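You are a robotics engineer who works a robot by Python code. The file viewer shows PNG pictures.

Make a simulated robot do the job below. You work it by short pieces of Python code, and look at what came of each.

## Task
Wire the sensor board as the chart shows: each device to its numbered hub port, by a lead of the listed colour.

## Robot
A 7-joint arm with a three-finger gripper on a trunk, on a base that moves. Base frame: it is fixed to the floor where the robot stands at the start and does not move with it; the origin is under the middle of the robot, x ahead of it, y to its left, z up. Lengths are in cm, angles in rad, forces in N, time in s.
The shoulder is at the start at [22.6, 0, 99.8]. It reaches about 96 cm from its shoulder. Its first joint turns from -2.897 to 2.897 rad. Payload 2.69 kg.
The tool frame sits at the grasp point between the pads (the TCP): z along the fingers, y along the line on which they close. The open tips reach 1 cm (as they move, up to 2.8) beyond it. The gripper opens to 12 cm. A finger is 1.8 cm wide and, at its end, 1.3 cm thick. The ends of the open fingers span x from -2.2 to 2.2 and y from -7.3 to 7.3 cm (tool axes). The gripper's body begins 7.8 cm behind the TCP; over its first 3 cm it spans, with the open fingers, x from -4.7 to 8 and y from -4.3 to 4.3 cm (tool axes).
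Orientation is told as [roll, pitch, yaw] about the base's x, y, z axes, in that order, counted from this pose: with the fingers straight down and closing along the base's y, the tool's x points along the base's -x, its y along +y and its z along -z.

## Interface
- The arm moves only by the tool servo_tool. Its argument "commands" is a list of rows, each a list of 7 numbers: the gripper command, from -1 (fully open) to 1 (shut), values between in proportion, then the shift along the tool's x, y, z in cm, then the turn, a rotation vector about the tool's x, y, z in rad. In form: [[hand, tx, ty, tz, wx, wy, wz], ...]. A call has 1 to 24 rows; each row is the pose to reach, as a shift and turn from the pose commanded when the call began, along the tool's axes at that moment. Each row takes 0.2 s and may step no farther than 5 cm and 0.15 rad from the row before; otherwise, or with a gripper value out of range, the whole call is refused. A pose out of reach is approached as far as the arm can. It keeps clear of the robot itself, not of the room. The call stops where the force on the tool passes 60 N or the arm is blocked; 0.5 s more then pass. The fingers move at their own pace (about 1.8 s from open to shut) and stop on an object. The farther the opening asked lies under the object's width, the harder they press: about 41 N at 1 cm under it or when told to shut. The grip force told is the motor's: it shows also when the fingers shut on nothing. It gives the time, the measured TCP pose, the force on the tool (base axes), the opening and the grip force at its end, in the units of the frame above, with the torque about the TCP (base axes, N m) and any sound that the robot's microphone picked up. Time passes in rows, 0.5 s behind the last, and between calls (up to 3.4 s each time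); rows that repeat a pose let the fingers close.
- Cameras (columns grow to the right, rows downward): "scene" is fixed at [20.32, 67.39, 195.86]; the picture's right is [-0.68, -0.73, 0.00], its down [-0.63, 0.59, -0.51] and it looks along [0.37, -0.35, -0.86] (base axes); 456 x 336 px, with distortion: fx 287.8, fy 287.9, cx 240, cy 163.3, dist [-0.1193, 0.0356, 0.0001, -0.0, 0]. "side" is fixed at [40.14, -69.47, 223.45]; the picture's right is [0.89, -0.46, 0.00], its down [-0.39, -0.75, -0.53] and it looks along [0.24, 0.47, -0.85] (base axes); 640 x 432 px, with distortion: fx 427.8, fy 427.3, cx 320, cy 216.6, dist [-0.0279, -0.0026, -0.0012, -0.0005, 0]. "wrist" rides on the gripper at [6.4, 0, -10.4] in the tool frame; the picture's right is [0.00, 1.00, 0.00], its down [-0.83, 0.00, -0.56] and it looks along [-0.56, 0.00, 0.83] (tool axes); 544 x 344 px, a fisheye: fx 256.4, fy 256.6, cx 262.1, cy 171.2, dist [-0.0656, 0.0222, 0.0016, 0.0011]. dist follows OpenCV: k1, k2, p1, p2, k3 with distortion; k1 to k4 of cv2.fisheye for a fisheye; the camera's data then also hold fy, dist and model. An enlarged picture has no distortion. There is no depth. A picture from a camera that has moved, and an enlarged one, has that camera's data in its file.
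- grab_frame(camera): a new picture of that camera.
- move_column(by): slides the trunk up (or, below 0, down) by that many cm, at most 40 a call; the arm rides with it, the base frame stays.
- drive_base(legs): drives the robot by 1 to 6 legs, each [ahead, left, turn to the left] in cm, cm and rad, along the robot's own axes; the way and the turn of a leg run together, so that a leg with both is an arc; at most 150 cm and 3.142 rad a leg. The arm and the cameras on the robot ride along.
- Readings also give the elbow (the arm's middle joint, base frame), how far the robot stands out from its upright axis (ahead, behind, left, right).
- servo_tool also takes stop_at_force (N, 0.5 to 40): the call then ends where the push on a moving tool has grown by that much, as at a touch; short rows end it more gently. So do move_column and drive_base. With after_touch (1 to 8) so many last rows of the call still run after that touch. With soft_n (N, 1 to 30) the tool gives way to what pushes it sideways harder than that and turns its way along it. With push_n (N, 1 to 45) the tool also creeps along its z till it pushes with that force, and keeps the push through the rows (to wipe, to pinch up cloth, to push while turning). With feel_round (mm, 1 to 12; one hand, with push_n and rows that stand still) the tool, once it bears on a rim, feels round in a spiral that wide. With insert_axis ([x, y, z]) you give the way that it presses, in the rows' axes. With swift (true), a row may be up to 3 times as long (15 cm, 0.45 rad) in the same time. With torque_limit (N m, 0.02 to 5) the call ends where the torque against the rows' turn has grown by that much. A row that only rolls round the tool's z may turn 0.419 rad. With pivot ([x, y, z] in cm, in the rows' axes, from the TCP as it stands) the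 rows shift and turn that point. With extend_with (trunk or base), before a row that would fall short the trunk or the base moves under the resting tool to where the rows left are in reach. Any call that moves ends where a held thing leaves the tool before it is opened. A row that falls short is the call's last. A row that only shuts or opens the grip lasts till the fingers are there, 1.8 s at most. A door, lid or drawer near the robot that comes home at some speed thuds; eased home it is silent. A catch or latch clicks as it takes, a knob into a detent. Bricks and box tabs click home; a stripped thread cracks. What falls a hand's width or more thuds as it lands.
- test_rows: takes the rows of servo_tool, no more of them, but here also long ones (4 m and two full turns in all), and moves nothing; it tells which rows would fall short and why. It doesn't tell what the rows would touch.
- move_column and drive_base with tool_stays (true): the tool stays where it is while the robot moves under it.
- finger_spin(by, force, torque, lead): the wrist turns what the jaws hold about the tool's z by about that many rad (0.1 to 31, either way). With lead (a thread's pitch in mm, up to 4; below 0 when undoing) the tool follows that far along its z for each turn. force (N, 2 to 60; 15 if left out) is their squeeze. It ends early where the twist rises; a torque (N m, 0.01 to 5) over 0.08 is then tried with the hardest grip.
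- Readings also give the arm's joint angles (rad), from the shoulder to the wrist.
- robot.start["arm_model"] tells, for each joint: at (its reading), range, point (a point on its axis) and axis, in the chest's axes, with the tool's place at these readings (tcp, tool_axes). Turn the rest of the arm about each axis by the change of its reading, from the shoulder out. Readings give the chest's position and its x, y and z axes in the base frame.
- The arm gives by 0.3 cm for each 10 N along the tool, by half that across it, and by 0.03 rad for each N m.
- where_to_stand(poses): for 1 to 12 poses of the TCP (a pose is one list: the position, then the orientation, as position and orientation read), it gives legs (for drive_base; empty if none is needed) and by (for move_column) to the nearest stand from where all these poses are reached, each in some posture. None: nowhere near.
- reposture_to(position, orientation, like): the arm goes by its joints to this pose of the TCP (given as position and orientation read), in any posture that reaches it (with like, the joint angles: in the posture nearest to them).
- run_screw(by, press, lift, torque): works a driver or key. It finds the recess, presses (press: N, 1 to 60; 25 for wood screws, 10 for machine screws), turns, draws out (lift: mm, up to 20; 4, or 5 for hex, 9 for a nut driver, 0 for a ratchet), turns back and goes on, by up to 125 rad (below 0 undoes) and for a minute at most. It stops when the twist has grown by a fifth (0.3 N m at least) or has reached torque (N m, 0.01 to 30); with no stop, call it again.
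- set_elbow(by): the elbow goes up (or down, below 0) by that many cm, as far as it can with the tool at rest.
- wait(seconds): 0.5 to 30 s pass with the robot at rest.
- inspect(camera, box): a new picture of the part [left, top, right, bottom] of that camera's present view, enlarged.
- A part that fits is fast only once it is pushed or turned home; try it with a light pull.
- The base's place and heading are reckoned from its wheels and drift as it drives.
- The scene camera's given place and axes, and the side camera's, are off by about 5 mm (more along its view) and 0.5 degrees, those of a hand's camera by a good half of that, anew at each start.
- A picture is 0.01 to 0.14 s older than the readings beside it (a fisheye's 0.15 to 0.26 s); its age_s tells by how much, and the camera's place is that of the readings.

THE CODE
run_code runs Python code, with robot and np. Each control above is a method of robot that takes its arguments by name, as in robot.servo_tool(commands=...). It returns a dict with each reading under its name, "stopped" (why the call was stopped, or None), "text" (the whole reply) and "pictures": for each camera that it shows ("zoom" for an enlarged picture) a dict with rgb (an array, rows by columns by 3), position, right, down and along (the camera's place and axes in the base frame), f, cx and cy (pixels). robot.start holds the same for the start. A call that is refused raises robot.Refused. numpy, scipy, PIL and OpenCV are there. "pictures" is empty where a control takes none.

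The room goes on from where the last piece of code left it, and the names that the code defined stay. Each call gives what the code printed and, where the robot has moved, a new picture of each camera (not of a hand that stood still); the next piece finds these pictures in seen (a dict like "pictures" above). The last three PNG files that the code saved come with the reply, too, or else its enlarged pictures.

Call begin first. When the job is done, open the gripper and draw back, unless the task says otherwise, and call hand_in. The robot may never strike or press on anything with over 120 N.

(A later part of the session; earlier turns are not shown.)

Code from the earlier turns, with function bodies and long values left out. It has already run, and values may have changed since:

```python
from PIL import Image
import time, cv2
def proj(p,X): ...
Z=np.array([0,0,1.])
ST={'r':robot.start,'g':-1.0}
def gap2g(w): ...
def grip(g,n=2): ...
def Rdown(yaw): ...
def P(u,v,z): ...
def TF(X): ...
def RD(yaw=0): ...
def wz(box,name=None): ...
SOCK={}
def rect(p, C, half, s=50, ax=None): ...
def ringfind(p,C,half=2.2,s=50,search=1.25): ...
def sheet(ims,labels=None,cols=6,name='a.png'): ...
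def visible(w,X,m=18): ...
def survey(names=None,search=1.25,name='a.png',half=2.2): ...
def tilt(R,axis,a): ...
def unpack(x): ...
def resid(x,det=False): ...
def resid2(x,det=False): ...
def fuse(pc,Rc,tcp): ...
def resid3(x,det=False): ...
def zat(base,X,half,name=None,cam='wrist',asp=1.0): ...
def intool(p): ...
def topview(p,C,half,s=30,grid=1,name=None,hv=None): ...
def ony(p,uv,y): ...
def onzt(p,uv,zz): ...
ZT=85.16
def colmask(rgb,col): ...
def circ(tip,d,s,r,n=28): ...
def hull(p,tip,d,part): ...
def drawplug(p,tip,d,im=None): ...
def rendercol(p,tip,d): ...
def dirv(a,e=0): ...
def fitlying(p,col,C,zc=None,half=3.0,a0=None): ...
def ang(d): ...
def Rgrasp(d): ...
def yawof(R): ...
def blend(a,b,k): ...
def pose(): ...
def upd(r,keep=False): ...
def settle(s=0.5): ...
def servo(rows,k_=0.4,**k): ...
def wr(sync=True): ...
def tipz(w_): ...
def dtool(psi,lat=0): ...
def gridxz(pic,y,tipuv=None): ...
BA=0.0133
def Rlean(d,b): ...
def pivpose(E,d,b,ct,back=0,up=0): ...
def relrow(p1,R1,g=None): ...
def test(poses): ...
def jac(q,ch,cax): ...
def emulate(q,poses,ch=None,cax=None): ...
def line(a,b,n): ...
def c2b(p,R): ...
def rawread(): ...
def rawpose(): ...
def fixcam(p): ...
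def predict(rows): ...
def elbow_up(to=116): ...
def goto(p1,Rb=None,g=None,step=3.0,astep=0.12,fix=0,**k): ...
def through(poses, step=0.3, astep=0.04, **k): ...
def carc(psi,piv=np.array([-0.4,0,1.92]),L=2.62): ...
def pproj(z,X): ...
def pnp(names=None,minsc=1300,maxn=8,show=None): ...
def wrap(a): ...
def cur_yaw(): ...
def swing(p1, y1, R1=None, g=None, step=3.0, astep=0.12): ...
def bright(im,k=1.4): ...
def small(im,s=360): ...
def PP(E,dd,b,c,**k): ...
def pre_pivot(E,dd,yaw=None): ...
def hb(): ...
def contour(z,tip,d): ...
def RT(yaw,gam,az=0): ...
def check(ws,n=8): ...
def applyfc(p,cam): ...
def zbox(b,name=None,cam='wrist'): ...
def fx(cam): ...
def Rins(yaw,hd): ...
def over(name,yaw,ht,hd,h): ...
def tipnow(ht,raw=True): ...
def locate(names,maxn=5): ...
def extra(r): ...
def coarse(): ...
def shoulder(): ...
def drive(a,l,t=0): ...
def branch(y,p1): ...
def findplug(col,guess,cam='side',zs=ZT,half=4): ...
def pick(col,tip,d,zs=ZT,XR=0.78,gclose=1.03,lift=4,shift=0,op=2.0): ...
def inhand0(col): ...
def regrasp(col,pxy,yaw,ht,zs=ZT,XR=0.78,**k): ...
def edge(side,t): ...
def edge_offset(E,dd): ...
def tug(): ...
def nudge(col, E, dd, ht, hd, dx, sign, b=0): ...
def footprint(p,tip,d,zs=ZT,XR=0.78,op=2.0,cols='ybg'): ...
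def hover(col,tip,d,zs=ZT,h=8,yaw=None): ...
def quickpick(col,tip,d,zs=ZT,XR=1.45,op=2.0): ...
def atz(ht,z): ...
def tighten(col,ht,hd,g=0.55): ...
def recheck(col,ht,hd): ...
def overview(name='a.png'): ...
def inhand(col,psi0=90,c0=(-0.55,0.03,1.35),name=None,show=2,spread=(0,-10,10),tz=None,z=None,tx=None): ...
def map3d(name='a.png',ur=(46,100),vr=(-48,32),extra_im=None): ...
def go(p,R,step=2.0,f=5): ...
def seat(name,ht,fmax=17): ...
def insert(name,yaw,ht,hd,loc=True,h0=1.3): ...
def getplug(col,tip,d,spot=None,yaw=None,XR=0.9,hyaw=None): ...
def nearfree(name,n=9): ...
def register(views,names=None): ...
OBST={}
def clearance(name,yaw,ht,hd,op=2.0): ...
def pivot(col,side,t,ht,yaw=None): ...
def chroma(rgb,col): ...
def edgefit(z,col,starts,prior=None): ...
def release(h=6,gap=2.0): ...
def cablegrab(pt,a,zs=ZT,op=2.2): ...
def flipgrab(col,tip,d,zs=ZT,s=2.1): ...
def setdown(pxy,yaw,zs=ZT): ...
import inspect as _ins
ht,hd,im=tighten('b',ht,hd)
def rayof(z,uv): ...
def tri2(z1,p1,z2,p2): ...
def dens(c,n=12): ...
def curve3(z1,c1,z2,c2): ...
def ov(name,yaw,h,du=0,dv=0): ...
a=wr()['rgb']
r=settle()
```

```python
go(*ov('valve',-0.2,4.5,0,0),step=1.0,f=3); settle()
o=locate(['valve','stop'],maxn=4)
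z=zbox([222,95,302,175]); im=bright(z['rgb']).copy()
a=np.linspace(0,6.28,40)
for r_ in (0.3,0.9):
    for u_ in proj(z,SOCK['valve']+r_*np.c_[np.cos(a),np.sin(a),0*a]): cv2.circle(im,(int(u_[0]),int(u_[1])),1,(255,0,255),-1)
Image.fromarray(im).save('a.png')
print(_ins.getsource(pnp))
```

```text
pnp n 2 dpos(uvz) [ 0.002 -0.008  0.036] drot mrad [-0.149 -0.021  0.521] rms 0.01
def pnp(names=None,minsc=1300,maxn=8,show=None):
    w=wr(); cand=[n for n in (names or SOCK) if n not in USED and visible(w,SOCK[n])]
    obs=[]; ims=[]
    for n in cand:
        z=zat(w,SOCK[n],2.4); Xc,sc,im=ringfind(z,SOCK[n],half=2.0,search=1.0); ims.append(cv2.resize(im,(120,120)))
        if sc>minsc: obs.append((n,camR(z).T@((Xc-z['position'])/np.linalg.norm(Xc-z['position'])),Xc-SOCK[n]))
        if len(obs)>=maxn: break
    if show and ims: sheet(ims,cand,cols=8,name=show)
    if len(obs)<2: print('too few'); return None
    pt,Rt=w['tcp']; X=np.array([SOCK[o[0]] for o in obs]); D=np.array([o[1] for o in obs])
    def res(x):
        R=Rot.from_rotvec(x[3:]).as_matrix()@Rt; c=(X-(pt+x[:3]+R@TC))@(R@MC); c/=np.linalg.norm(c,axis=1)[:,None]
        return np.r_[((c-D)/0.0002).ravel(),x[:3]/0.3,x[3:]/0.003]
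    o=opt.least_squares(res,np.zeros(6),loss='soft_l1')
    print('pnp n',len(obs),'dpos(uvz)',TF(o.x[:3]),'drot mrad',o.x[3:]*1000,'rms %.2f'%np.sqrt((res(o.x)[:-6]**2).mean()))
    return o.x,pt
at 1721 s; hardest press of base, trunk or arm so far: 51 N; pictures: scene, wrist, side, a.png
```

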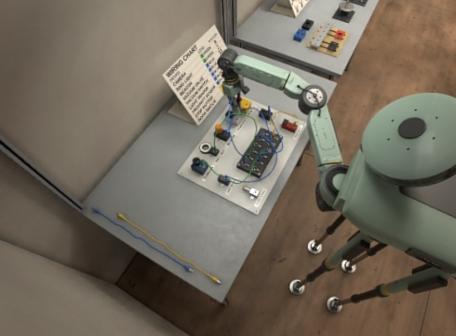

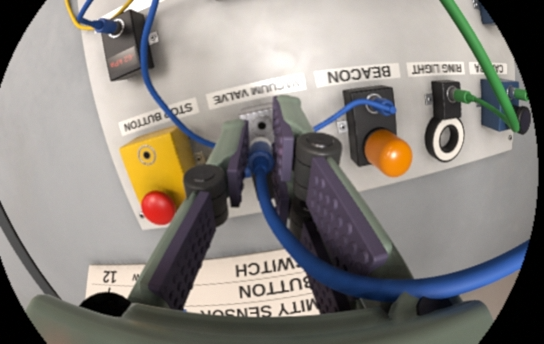

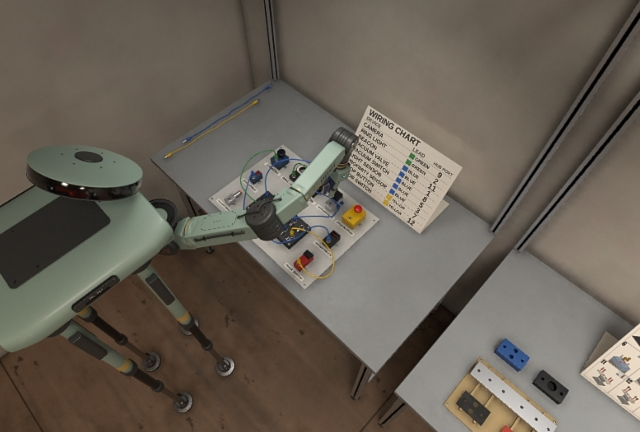

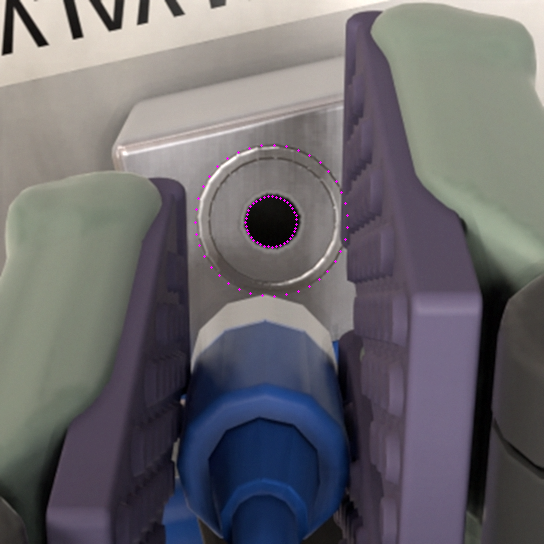

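```python
insert('valve',-0.2,ht,hd,loc=False)
zbox([192,90,332,230],'a.png'); zbox([305,180,355,225],'b.png',cam='side')
```

```text
first stop [0.4, 0.1, -0.7] [-0.005 -0.14  -0.456] []
  >> heard: snap
pushed [-1.4, -1.8, 11.71] [-0.087 -0.119 -1.125] snap True
tug [-0.3, -0.23, -0.1] []
at 1732 s; hardest press of base, trunk or arm so far: 51 N; pictures: scene, wrist, side, a.png, b.png
```

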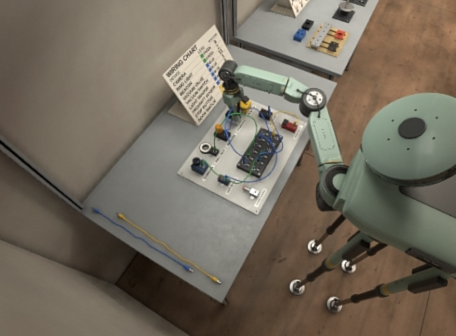

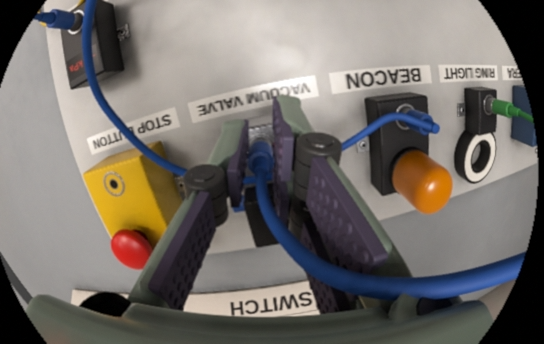

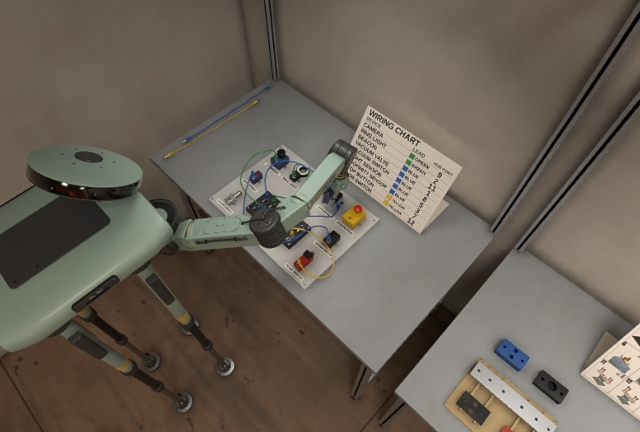

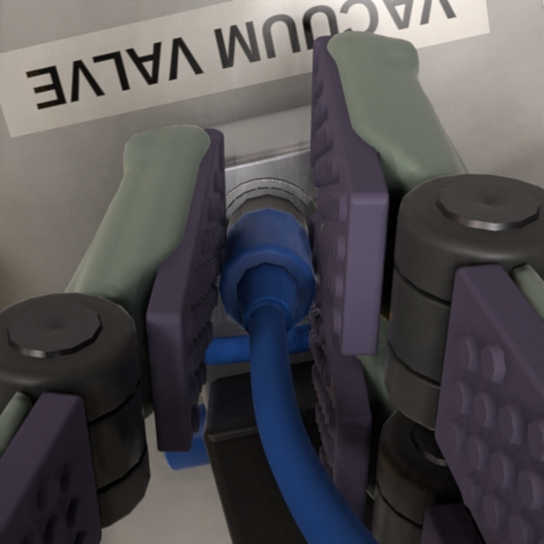

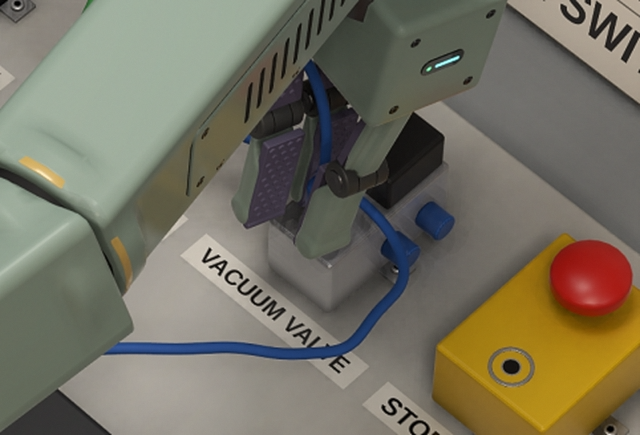

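```python
p,R=pose(); up=R.T@Z
r=servo([[ST['g'],*(up*0.1),0,0,0]]*4,k_=0); print(r.get('mean force'),r['force'],TF(tipnow(ht)-SOCK['valve']),extra(r))
```

```text
[-0.04, 0.31, -0.29] [-0.4, 0.1, -0.4] [-0.092 -0.135 -1.126] []
at 1733 s; hardest press of base, trunk or arm so far: 51 N; pictures: scene, wrist, side
```

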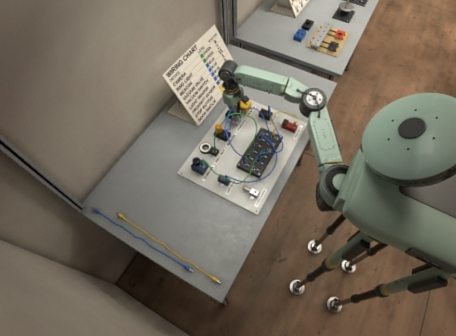

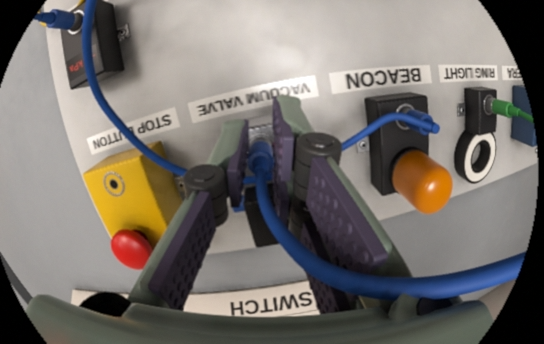

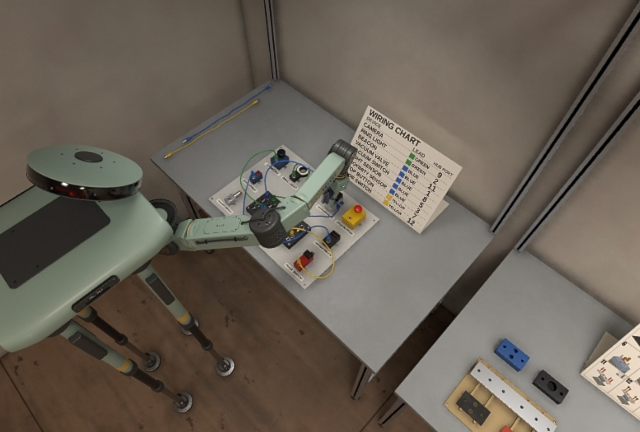

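```python
p,R=pose(); up=R.T@Z
r=servo([[ST['g'],*(up*0.1),0,0,0]]*4,k_=0); print(r.get('mean force'),r['force'],TF(tipnow(ht)-SOCK['valve']),extra(r))
r=servo([[ST['g'],*(-up*0.1),0,0,0]]*3,k_=0); print(r.get('mean force'),r['force'],TF(tipnow(ht)-SOCK['valve']),extra(r))
```

```text
[-2.13, -1.13, -2.01] [-3.0, -0.9, -3.0] [-0.1   -0.124 -1.128] []
[-0.61, -0.59, -0.52] [-0.1, -1.1, -0.1] [-0.1   -0.115 -1.127] []
at 1735 s; hardest press of base, trunk or arm so far: 51 N; pictures: scene, wrist, side
```

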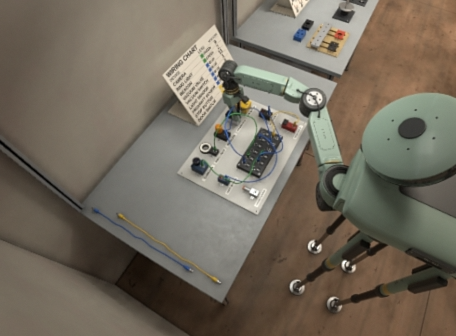

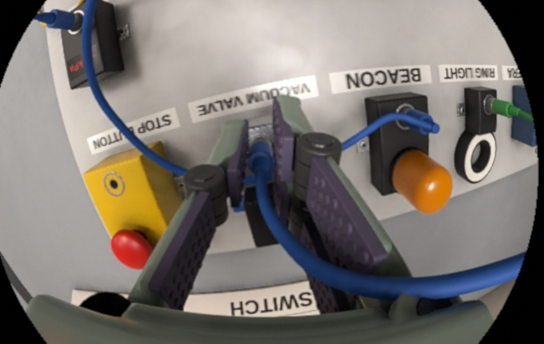

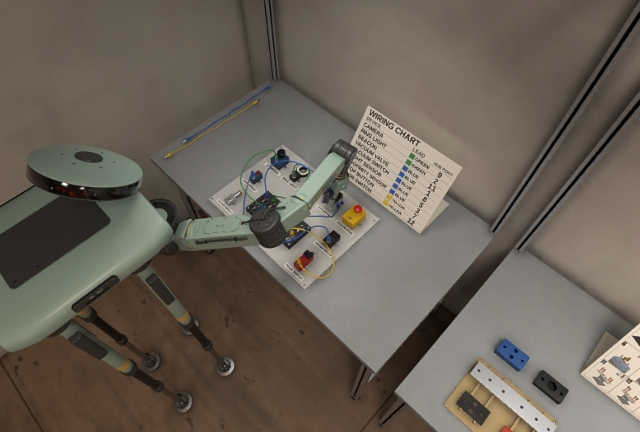

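```python
r=grip(gap2g(2.2),3); upd(r)
go(*over('valve',-0.2,ht,hd,1.2),step=0.8,f=3.5)
go(*over('valve',-1.2,ht,hd,2.0),step=0.8,f=3.5); settle(); a=wr()['rgb']; Image.fromarray(a).save('a.png')
go(*over('valve',-1.3,ht,hd,9),step=1.0,f=3); settle()
zbox([285,165,365,235],'b.png',cam='side')
```

```text
at 1744 s; hardest press of base, trunk or arm so far: 51 N; pictures: scene, wrist, side, a.png, b.png
```

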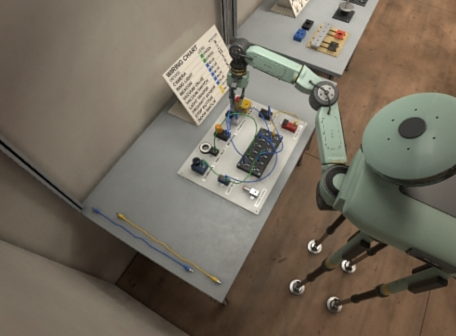

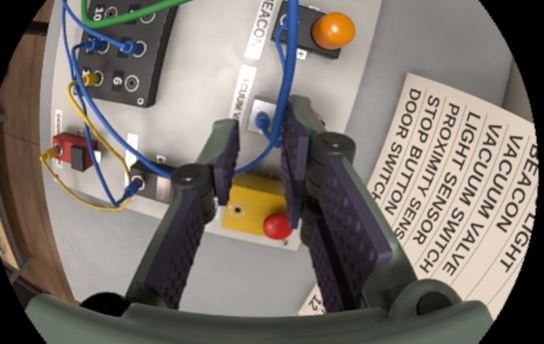

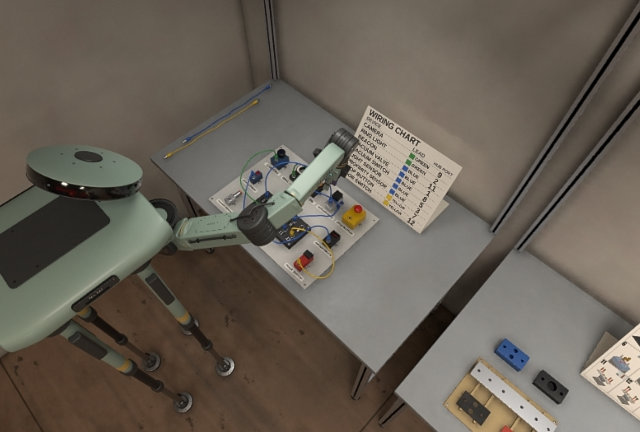

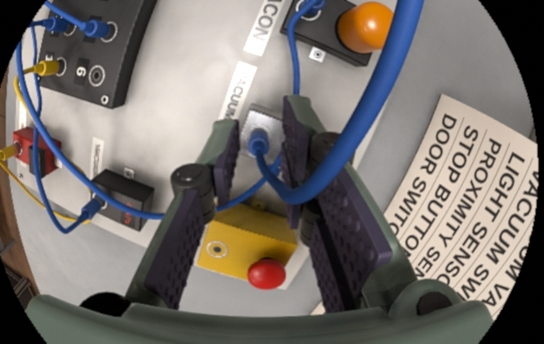

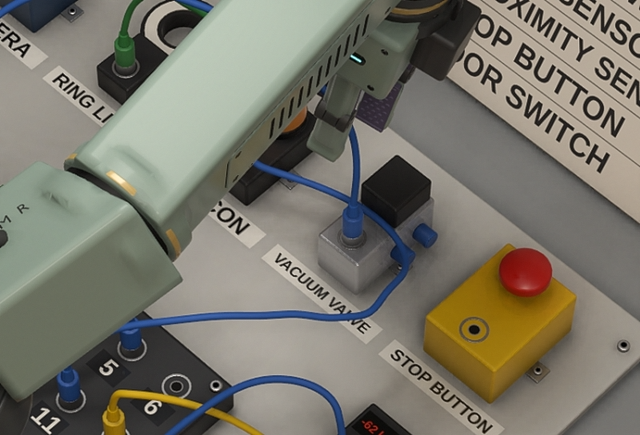

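```python
go(P(84,-17,113),RD(-1.3),step=1.5,f=3)
go(P(68,0,116),RD(-1.6),step=2.5,f=4)
goto(P(60,30,110),RD(-2.4)); settle()
tip,d=findplug('y',P(56,49,ZT+.65),cam='side',half=5)
zbox([225,140,365,270],'b.png',cam='side'); zbox([175,90,305,215],'c.png',cam='scene')
```

```text
find [53.01  49.573 85.81 ] 3.1 0.92
at 1761 s; hardest press of base, trunk or arm so far: 51 N; pictures: scene, wrist, side, b.png, c.png
```

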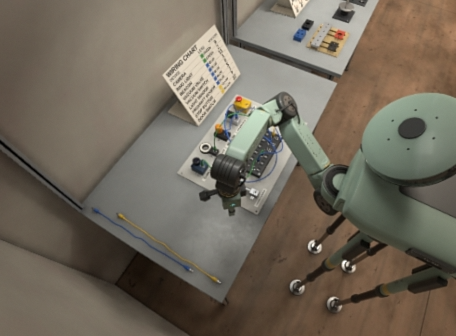

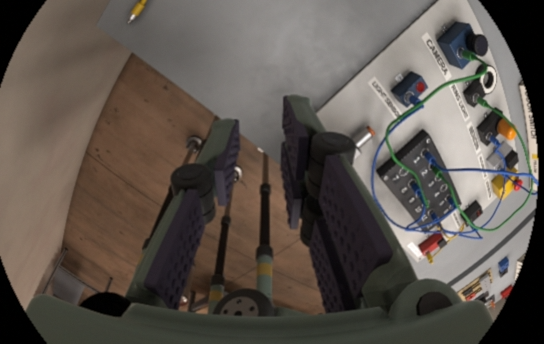

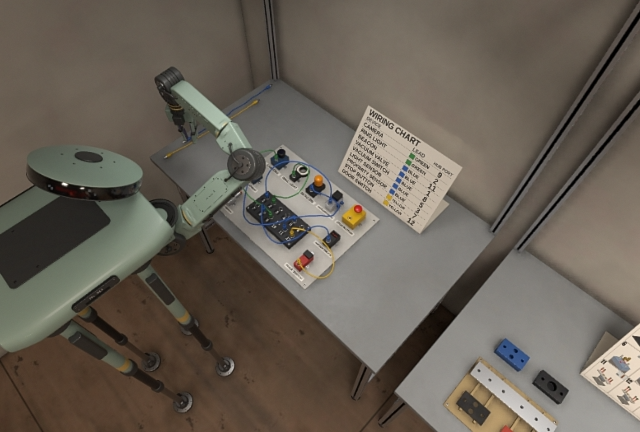

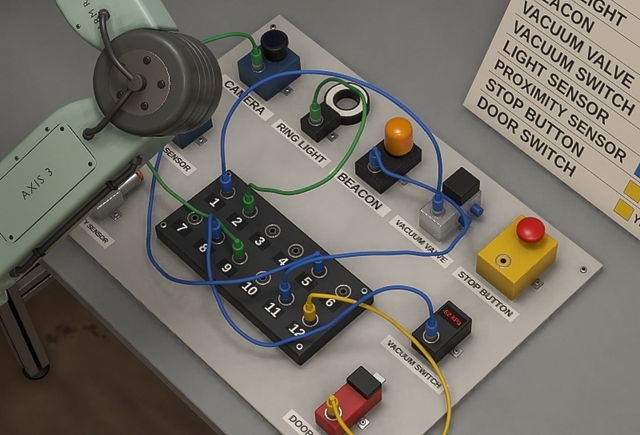

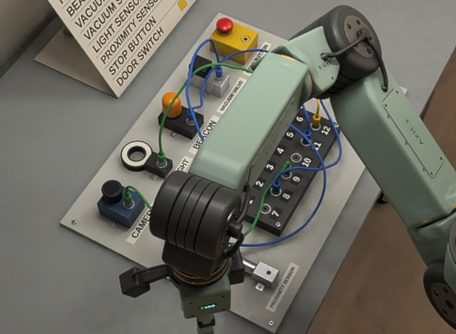

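```python
ht,hd=getplug('y',tip,d,hyaw=ang(d)-2*np.pi if ang(d)>0 else ang(d),XR=0.87)
```

```text
hover [53.157 49.57  85.81 ] 3.109 0.93 {'rear': 0.0, 'front': 0.0, 'thumb': 0.0} q7 1.953
touch at 2.61 [-0.4, 0.0, 0.6] True
 at table: ex -0.04 ey 0.18 dang 0.01 q 0.94
closed 1.27 9.0 [0.6, 0.2, 2.8]
lifted 1.27 9.1 [0.6, 0.0, 0.0]
  flat fit 45.2 c [-0.109 -0.002  1.975] psi 1.4 tip [-2.808 -0.005  2.039]
at 1777 s; hardest press of base, trunk or arm so far: 51 N; pictures: scene, wrist, side, a.png
```

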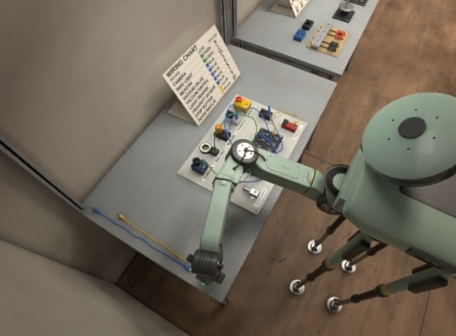

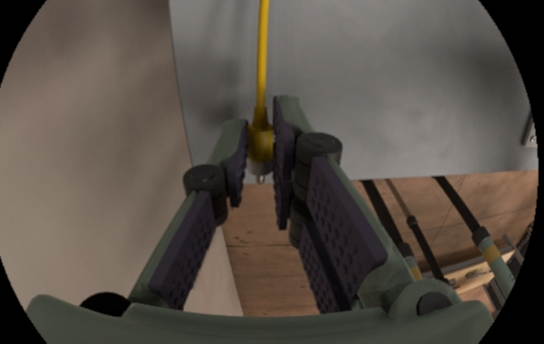

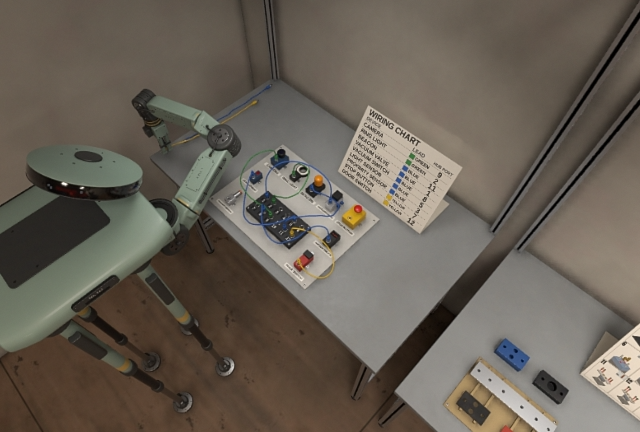

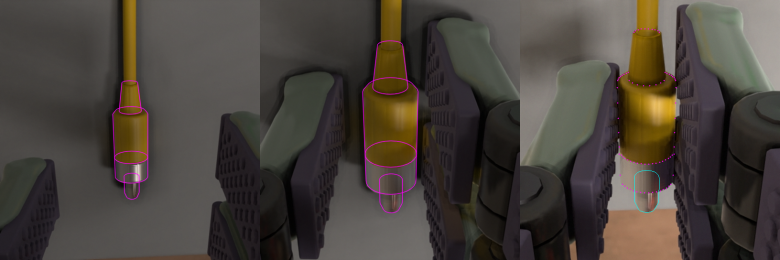

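```python
r=goto(P(57,36,92.3),RD(-2.7),step=0.7,astep=0.04); print(r['finger_gap'],r['gripper_force'],r['force'])
r=goto(P(58,27,92.5),RD(-2.2),step=0.7,astep=0.04); print(r['finger_gap'],r['gripper_force'],r['force'])
goto(P(59,24,92.3),RD(-1.57+BA),step=0.6,astep=0.05); settle()
ht,hd,im=inhand0('y')
ht,hd=pivot('y','L',59,ht,yaw=-1.57+BA)
```

```text
1.27 9.3 [-0.2, -0.2, 0.2]
1.27 8.9 [-0.4, 0.8, -0.2]
  flat fit 50.8 c [-0.121  0.003  1.974] psi 0.7 tip [-2.821  0.004  2.006]
edge off 0.01 strength 0.16 elbow 113.52
  fit 33.2 c [-0.507  0.024  1.461] psi 65.0 lat -0.0 tip [-1.648  0.022  3.908]
xe -0.94 target 79 dx 0.30
forces [[-3.5, 7.1, 2.2], [-0.2, 2.4, -0.5], [-1.9, 3.2, -0.6], [-1.8, 2.3, -0.6]] 1.29 10.3
  fit 42.9 c [-0.727  0.023  1.435] psi 78.3 lat -0.2 tip [-1.272  0.016  4.079]
at 1818 s; hardest press of base, trunk or arm so far: 51 N; pictures: scene, wrist, side, a.png
```

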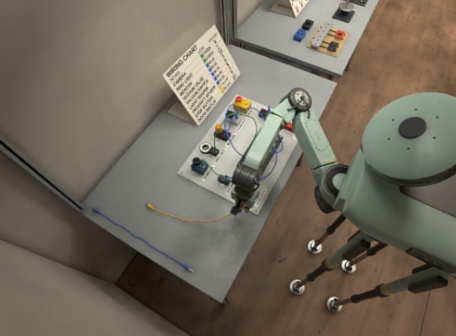

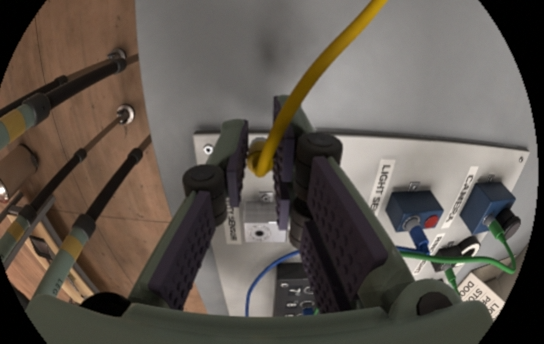

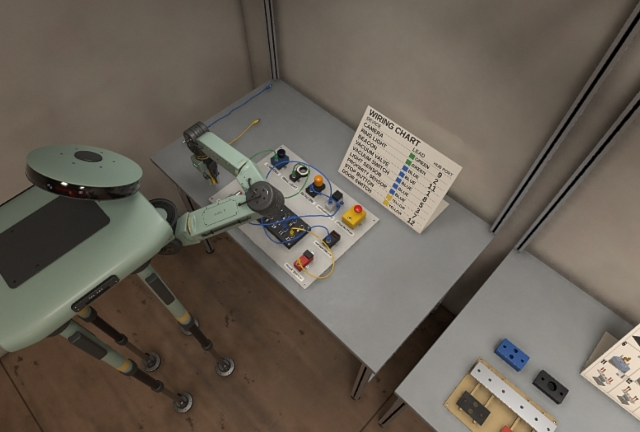

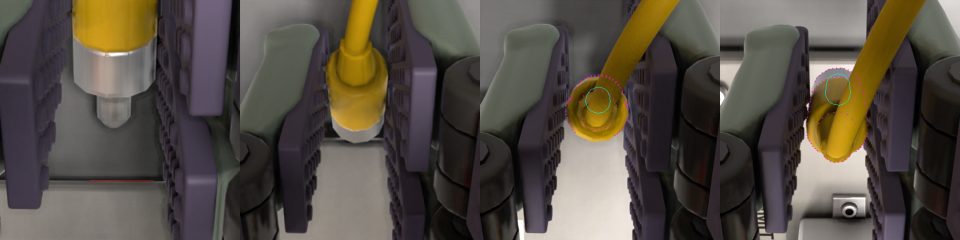

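```python
ht,hd,im=tighten('y',ht,hd); HT0=(ht.copy(),hd.copy())
for y in np.arange(-3.4,0.5,0.3): print(round(y,2),clearance('7',y,ht,hd),end=' | ')
goto(P(57,24,100),RD(-2.4),step=1.2,astep=0.08)
r=goto(P(48,22,105),RD(-2.6),step=1.0,astep=0.08); settle(); print(r['force'],r['finger_gap'])
h2,d2_,im2=recheck('y',ht,hd); sheet([small(im,300),small(im2,300)])
za=zbox([215,160,315,260],'b.png',cam='side'); zb=zbox([215,125,295,205],'c.png',cam='scene')
```

```text
fit 43.3 c [-0.722  0.02   1.425] psi 78.3 lat -0.4 tip [-1.271 -0.001  4.069]
gap 1.29 23.1
-3.4 (0.73, '8') | -3.1 (0.86, '8') | -2.8 (0.66, '8') | -2.5 (0.27, '8') | -2.2 (0.59, '8') | -1.9 (1.11, '8') | -1.6 (1.37, '8') | -1.3 (1.69, '1') | -1.0 (1.22, '1') | -0.7 (1.41, '8') | -0.4 (0.91, '8') | -0.1 (0.8, '8') | 0.2 (0.75, '8') | [-0.1, 0.5, 0.3] 1.29
  fit 31.8 c [-0.717  0.025  1.396] psi 78.6 lat -0.6 tip [-1.251 -0.001  4.042]
gap 1.29 23.5
at 1826 s; hardest press of base, trunk or arm so far: 51 N; pictures: scene, wrist, side, a.png, b.png, c.png
```

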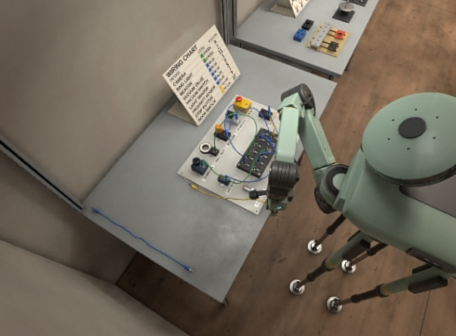

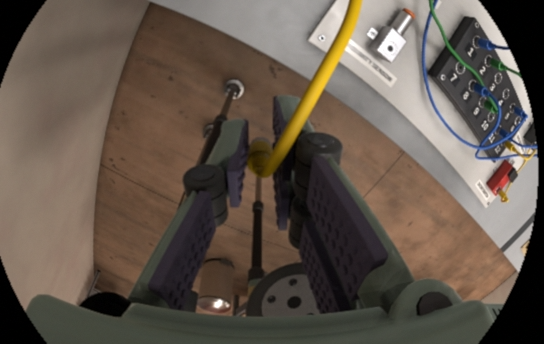

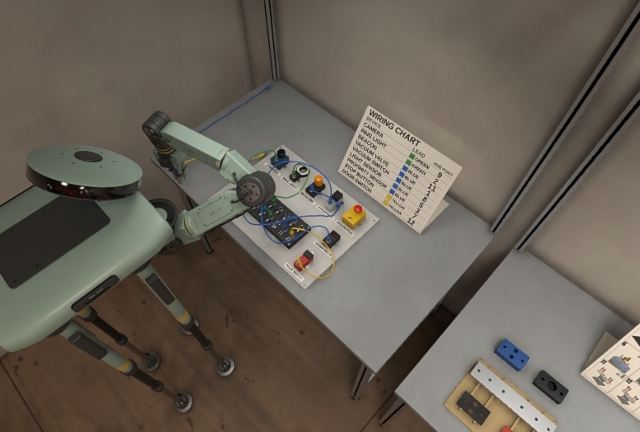

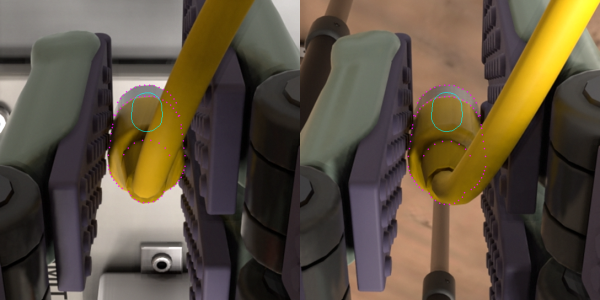

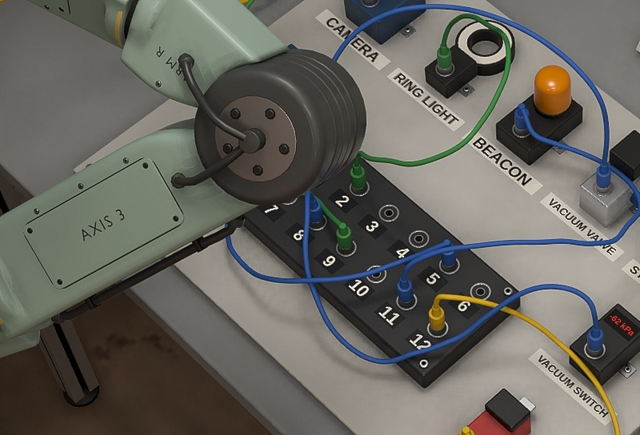

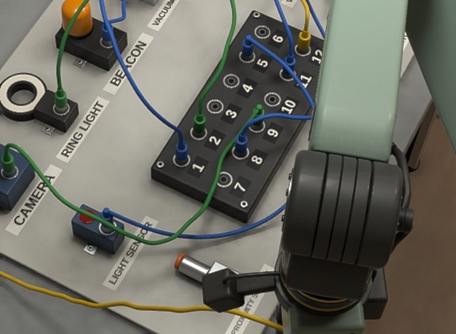

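```python
zbox([170,150,260,225],'b.png',cam='scene')
r=go(P(50,42,111),RD(-3.2),step=1.5,f=4); settle()
zbox([150,140,280,250],'c.png',cam='scene')
```

```text
at 1836 s; hardest press of base, trunk or arm so far: 51 N; pictures: scene, wrist, side, b.png, c.png
```

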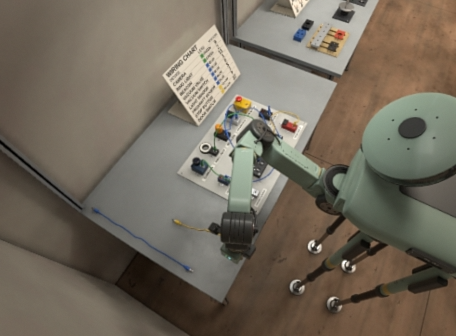

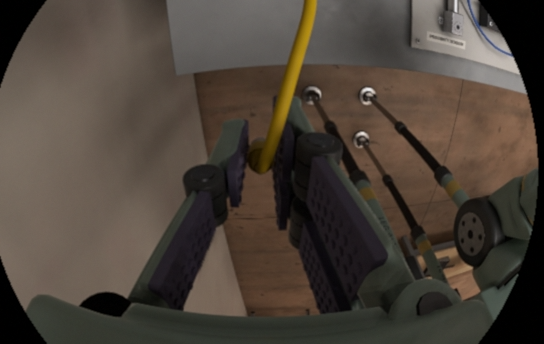

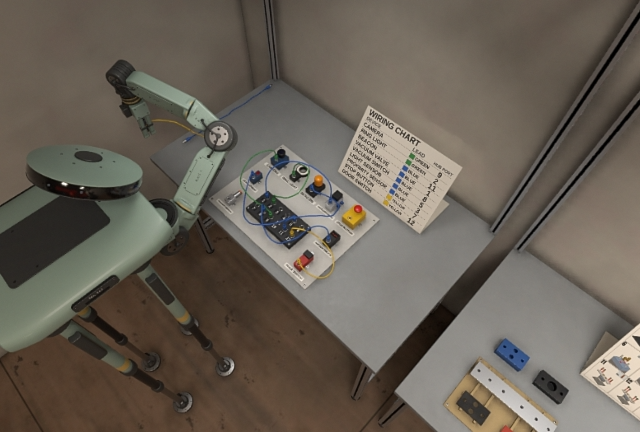

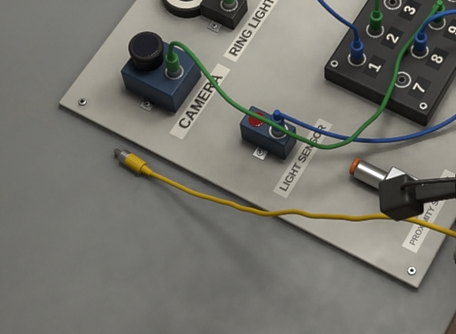

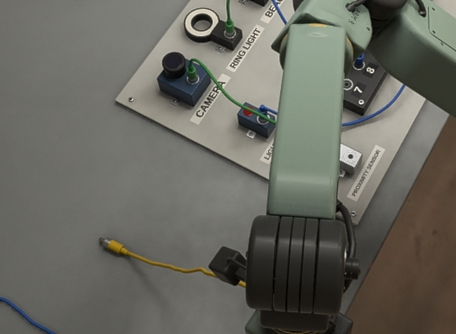

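```python
go(P(53,25,108),RD(-2.3),step=2,f=4)
go(P(58,9,106),RD(-1.7),step=2,f=4)
go(*ov('7',-1.5,8,-1.5,0),step=1.5,f=3); settle()
h2,d2_,im=recheck('y',ht,hd)
zw=zbox([162,30,362,230],'a.png'); zb=zbox([215,135,285,200],'b.png',cam='scene'); za=zbox([225,165,305,240],'c.png',cam='side')
```

```text
fit 34.0 c [-0.659  0.022  1.492] psi 72.9 lat -0.9 tip [-1.451 -0.02   4.073]
gap 1.29 23.1
at 1856 s; hardest press of base, trunk or arm so far: 51 N; pictures: scene, wrist, side, a.png, b.png, c.png
```

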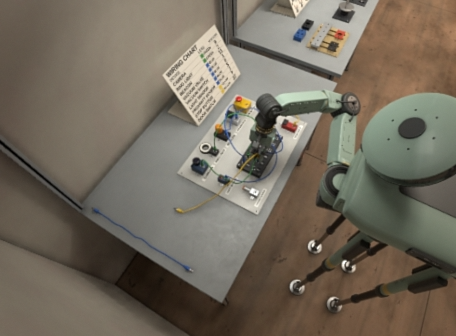

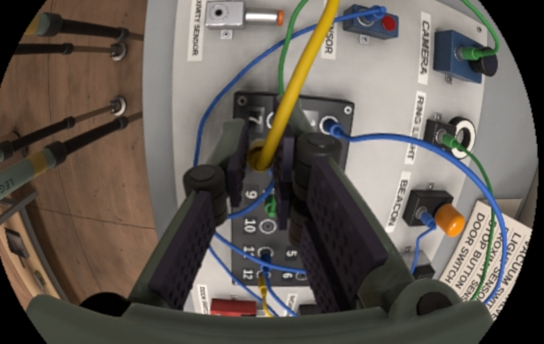

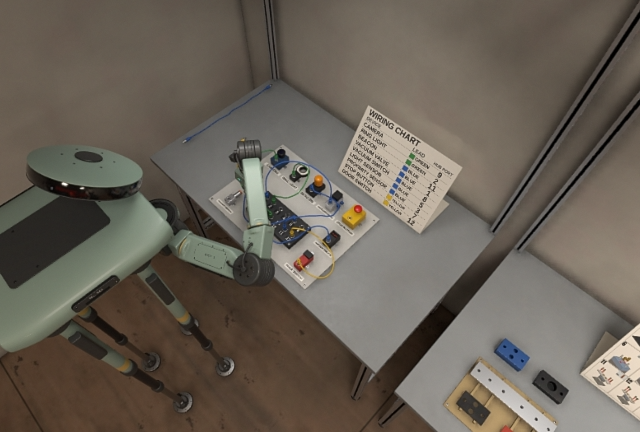

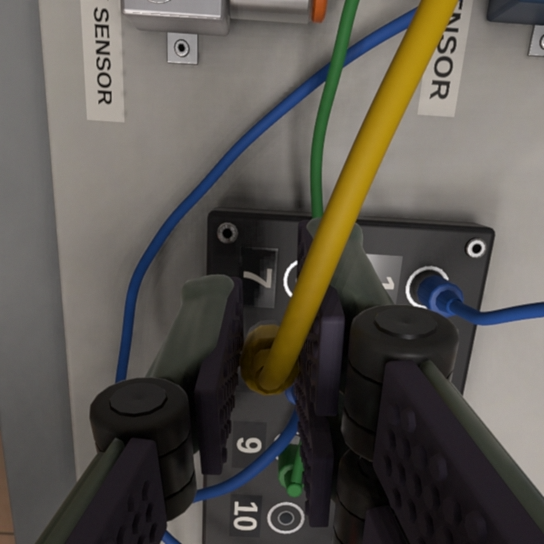

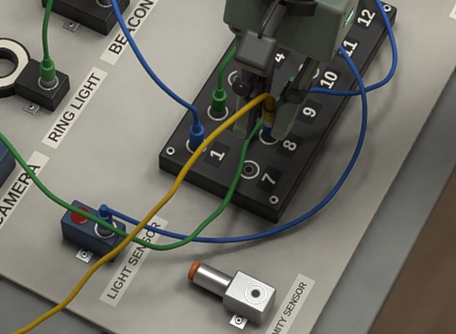

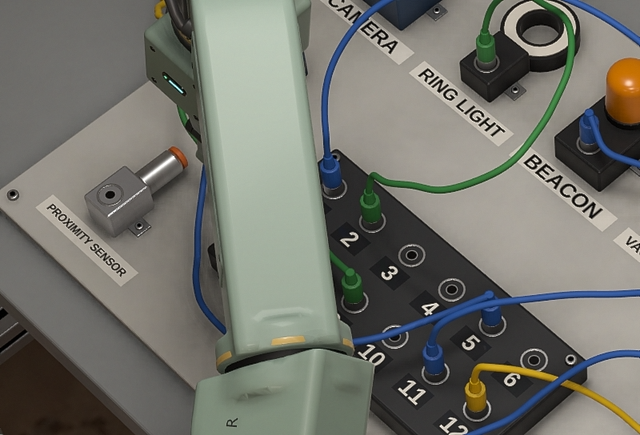

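```python
z=zbox([232,125,292,185]); g=np.clip((z['rgb']/255.)**0.6*330,0,255).astype(np.uint8)
sheet([small(im2,400),small(im,400),small(g,400)])
```

```text
at 1856 s; hardest press of base, trunk or arm so far: 51 N; pictures: a.png
```

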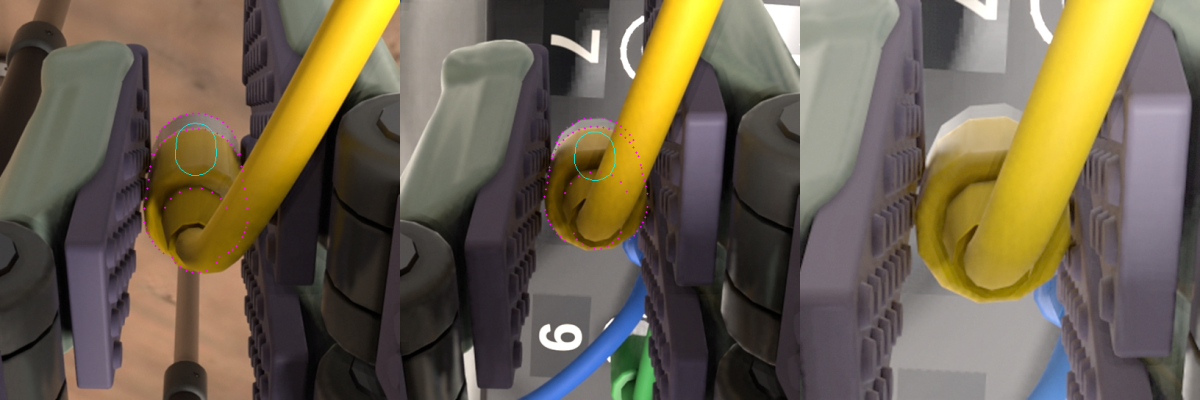

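```python
ht,hd=h2,d2_
zs_=zbox([225,140,365,270],'a.png',cam='side')
curve3(zs_,[(225,233),(215,225),(203,216),(190,207),(175,195),(165,185),(150,165)],zb,[(275,95),(262,118),(252,135),(243,165),(228,200),(200,232),(165,248),(130,238),(90,217)])
print()
curve3(zs_,[(158,160),(152,190),(149,220),(150,250),(165,275),(195,283),(240,281)],zb,[(105,210),(150,228),(200,241),(250,238),(300,218),(340,180),(362,130),(364,90),(345,50)])
for y in (-1.9,-1.6,-1.3,-1.0): print(y,clearance('7',y,ht,hd))
```

```text
(225, 233) [([66.5, -0.9, 87.1], np.float64(0.01))]
(215, 225) [([66.1, 0.3, 87.9], np.float64(0.01))]
(203, 216) [([65.7, 1.7, 88.7], np.float64(0.0))]
(190, 207) [([65.3, 3.5, 89.0], np.float64(0.02))]
(175, 195) [([64.9, 5.5, 89.9], np.float64(0.01)), ([66.6, 8.4, 85.2], np.float64(0.01))]
(165, 185) [([64.6, 6.6, 91.0], np.float64(0.02)), ([65.9, 9.1, 87.2], np.float64(0.0))]
(150, 165) [([63.8, 7.6, 94.6], np.float64(0.02)), ([65.6, 10.8, 89.8], np.float64(0.02))]

(158, 160) [([66.9, 11.1, 89.2], np.float64(0.15))]
(152, 190) [([64.3, 9.3, 87.7], np.float64(0.03)), ([58.7, -1.1, 103.9], np.float64(0.1))]
(149, 220) [([61.6, 6.8, 86.9], np.float64(0.09)), ([57.4, -1.2, 99.7], np.float64(0.03))]
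(150, 250) [([58.5, 2.5, 88.6], np.float64(0.01)), ([57.3, 0.1, 92.5], np.float64(0.01))]
(165, 275) [([57.9, -0.8, 87.8], np.float64(0.08))]
(195, 283) [([58.6, -5.7, 91.0], np.float64(0.04))]
(240, 281) [([61.8, -9.4, 92.0], np.float64(0.12))]
-1.9 (0.85, '8')
-1.6 (1.1, '8')
-1.3 (1.55, '8')
-1.0 (1.08, '1')
at 1856 s; hardest press of base, trunk or arm so far: 51 N; pictures: a.png
```

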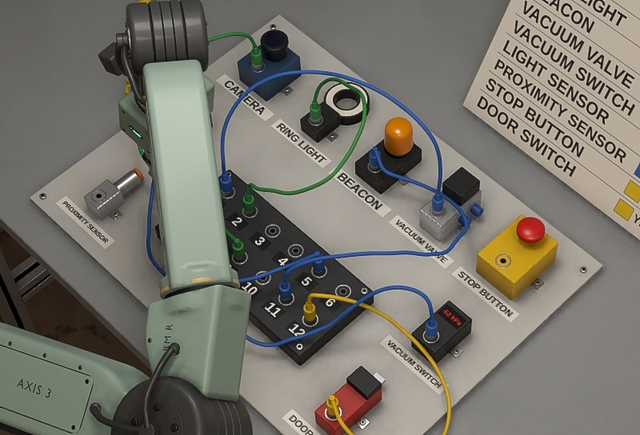

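```python
go(*ov('7',-1.5,3.5,-1.9,2.2),step=1.0,f=3); settle()
o=locate(['7','10','3','4','prox'],maxn=4)
h2,d2_,im=recheck('y',ht,hd); ht,hd=h2,d2_
go(*ov('7',-1.5,0.3,-1.9,2.2),step=0.6,f=3); settle()
zbox([182,50,342,210],'a.png'); zbox([230,150,270,185],'b.png',cam='scene'); Image.fromarray(im).save('c.png')
```

```text
pnp n 2 dpos(uvz) [ 0.044 -0.016  0.069] drot mrad [-0.119 -0.094 -0.406] rms 0.01
  fit 32.4 c [-0.654  0.02   1.482] psi 73.2 lat -0.4 tip [-1.435  0.002  4.066]
gap 1.29 23.3
at 1863 s; hardest press of base, trunk or arm so far: 51 N; pictures: scene, wrist, side, a.png, b.png, c.png
```

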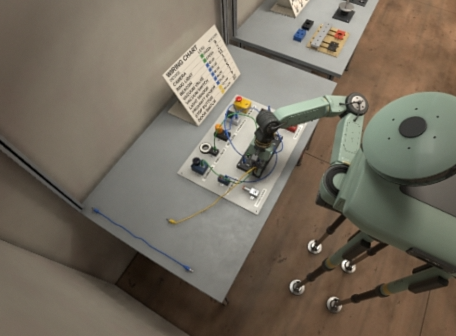

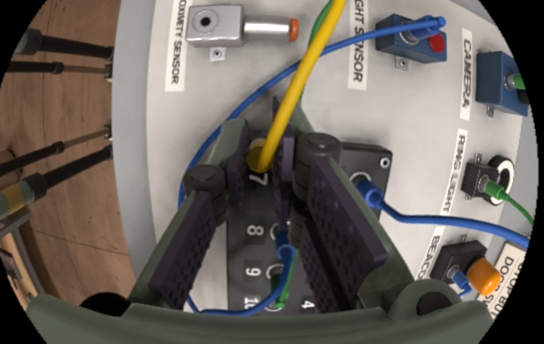

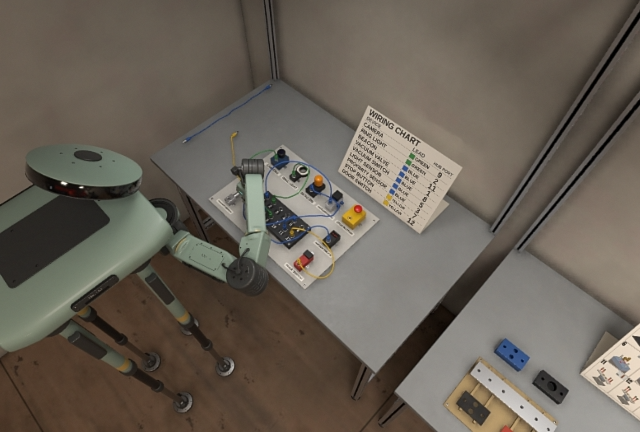

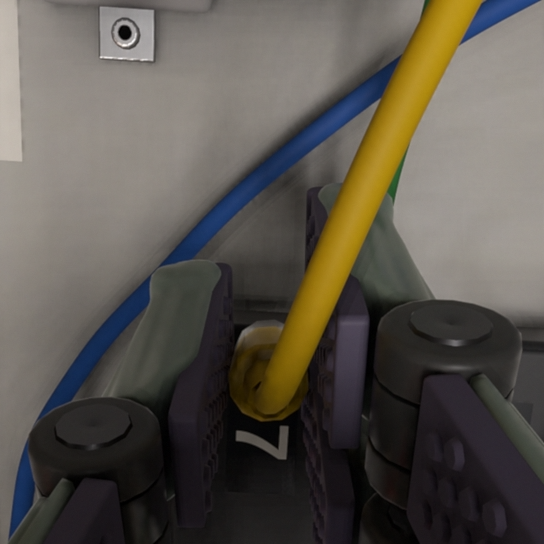

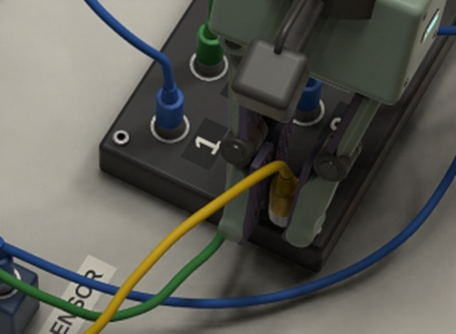

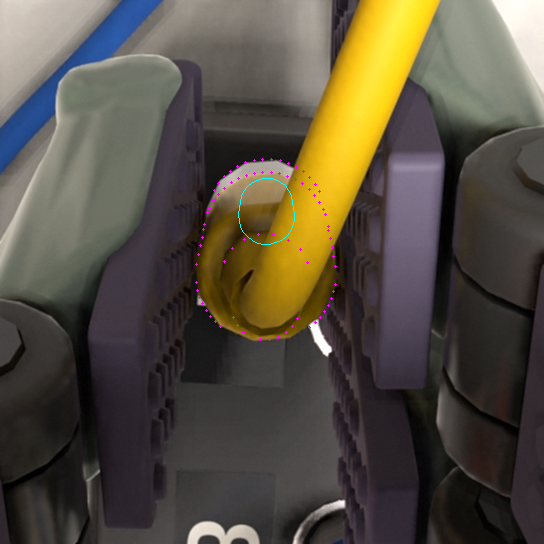

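```python
go(*ov('7',-1.5,0.15,-1.2,2.2),step=0.4,f=3)
r=goto(*ov('7',-1.5,0.15,2.4,2.2),step=0.4,stop_at_force=3); print(r['stopped'],r['force']); settle()
zbox([230,150,270,185],'a.png',cam='scene')
go(*ov('7',-1.5,0.3,0.8,2.2),step=0.5,f=3)
go(*ov('7',-1.5,4.5,0,0.3),step=0.8,f=3); settle()
zbox([202,70,322,190],'b.png'); zbox([230,150,270,185],'c.png',cam='scene')
```

```text
None [-0.2, -0.6, -0.5]
at 1871 s; hardest press of base, trunk or arm so far: 51 N; pictures: scene, wrist, side, a.png, b.png, c.png
```

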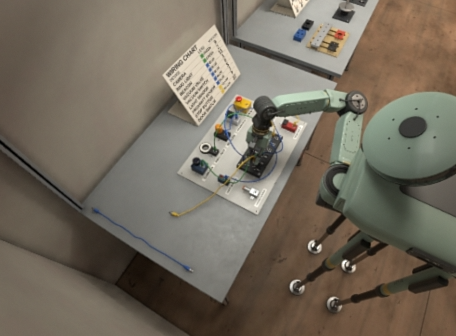

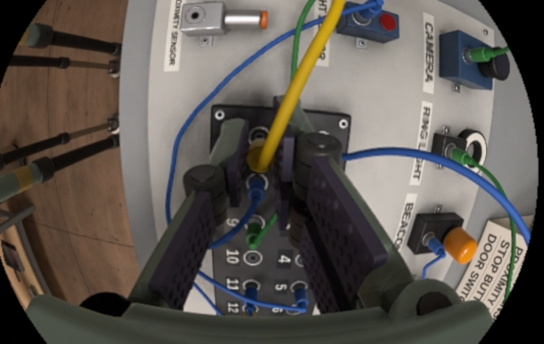

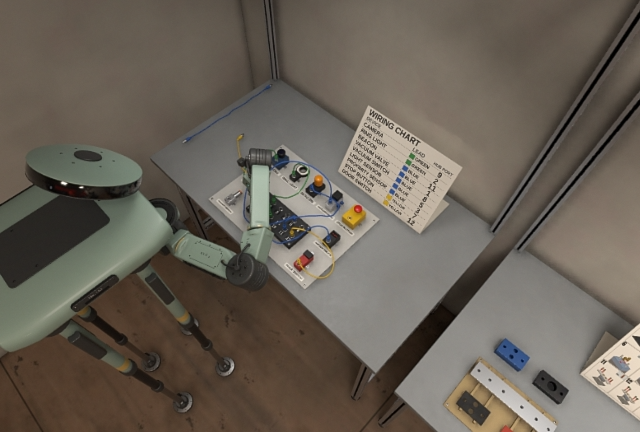

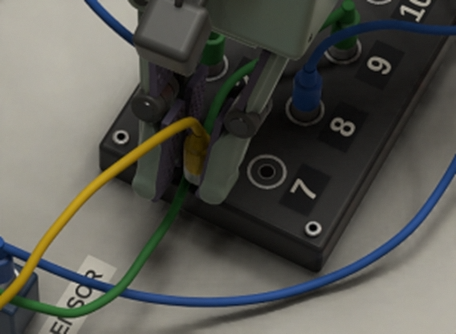

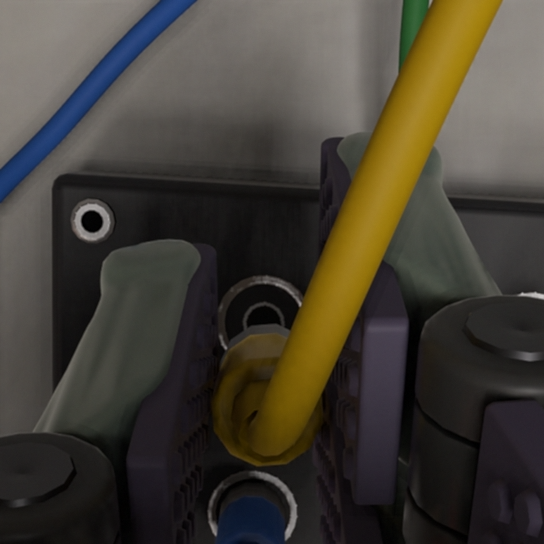

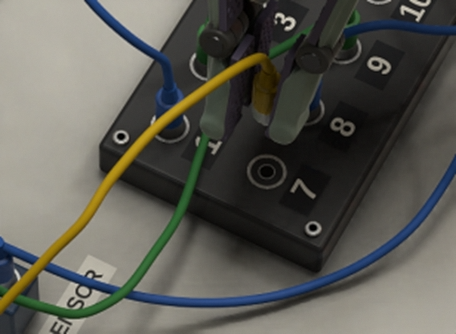

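```python
ht,hd,im=recheck('y',ht,hd)
insert('7',-1.45,ht,hd)
zbox([192,90,332,230],'a.png'); zbox([230,150,270,185],'b.png',cam='scene')
```

```text
fit 35.4 c [-0.653  0.017  1.478] psi 73.2 lat -0.7 tip [-1.436 -0.017  4.062]
gap 1.29 23.1
pnp n 2 dpos(uvz) [-0.004  0.076 -0.012] drot mrad [0.037 0.066 0.086] rms 0.01
first stop [-1.2, 0.2, 1.1] [-0.079 -0.15  -0.41 ] []
  >> heard: snap
pushed [-2.34, -1.72, 2.68] [-0.181 -0.136 -1.079] snap True
tug [-0.16, -0.68, -6.14] []
at 1883 s; hardest press of base, trunk or arm so far: 51 N; pictures: scene, wrist, side, a.png, b.png
```

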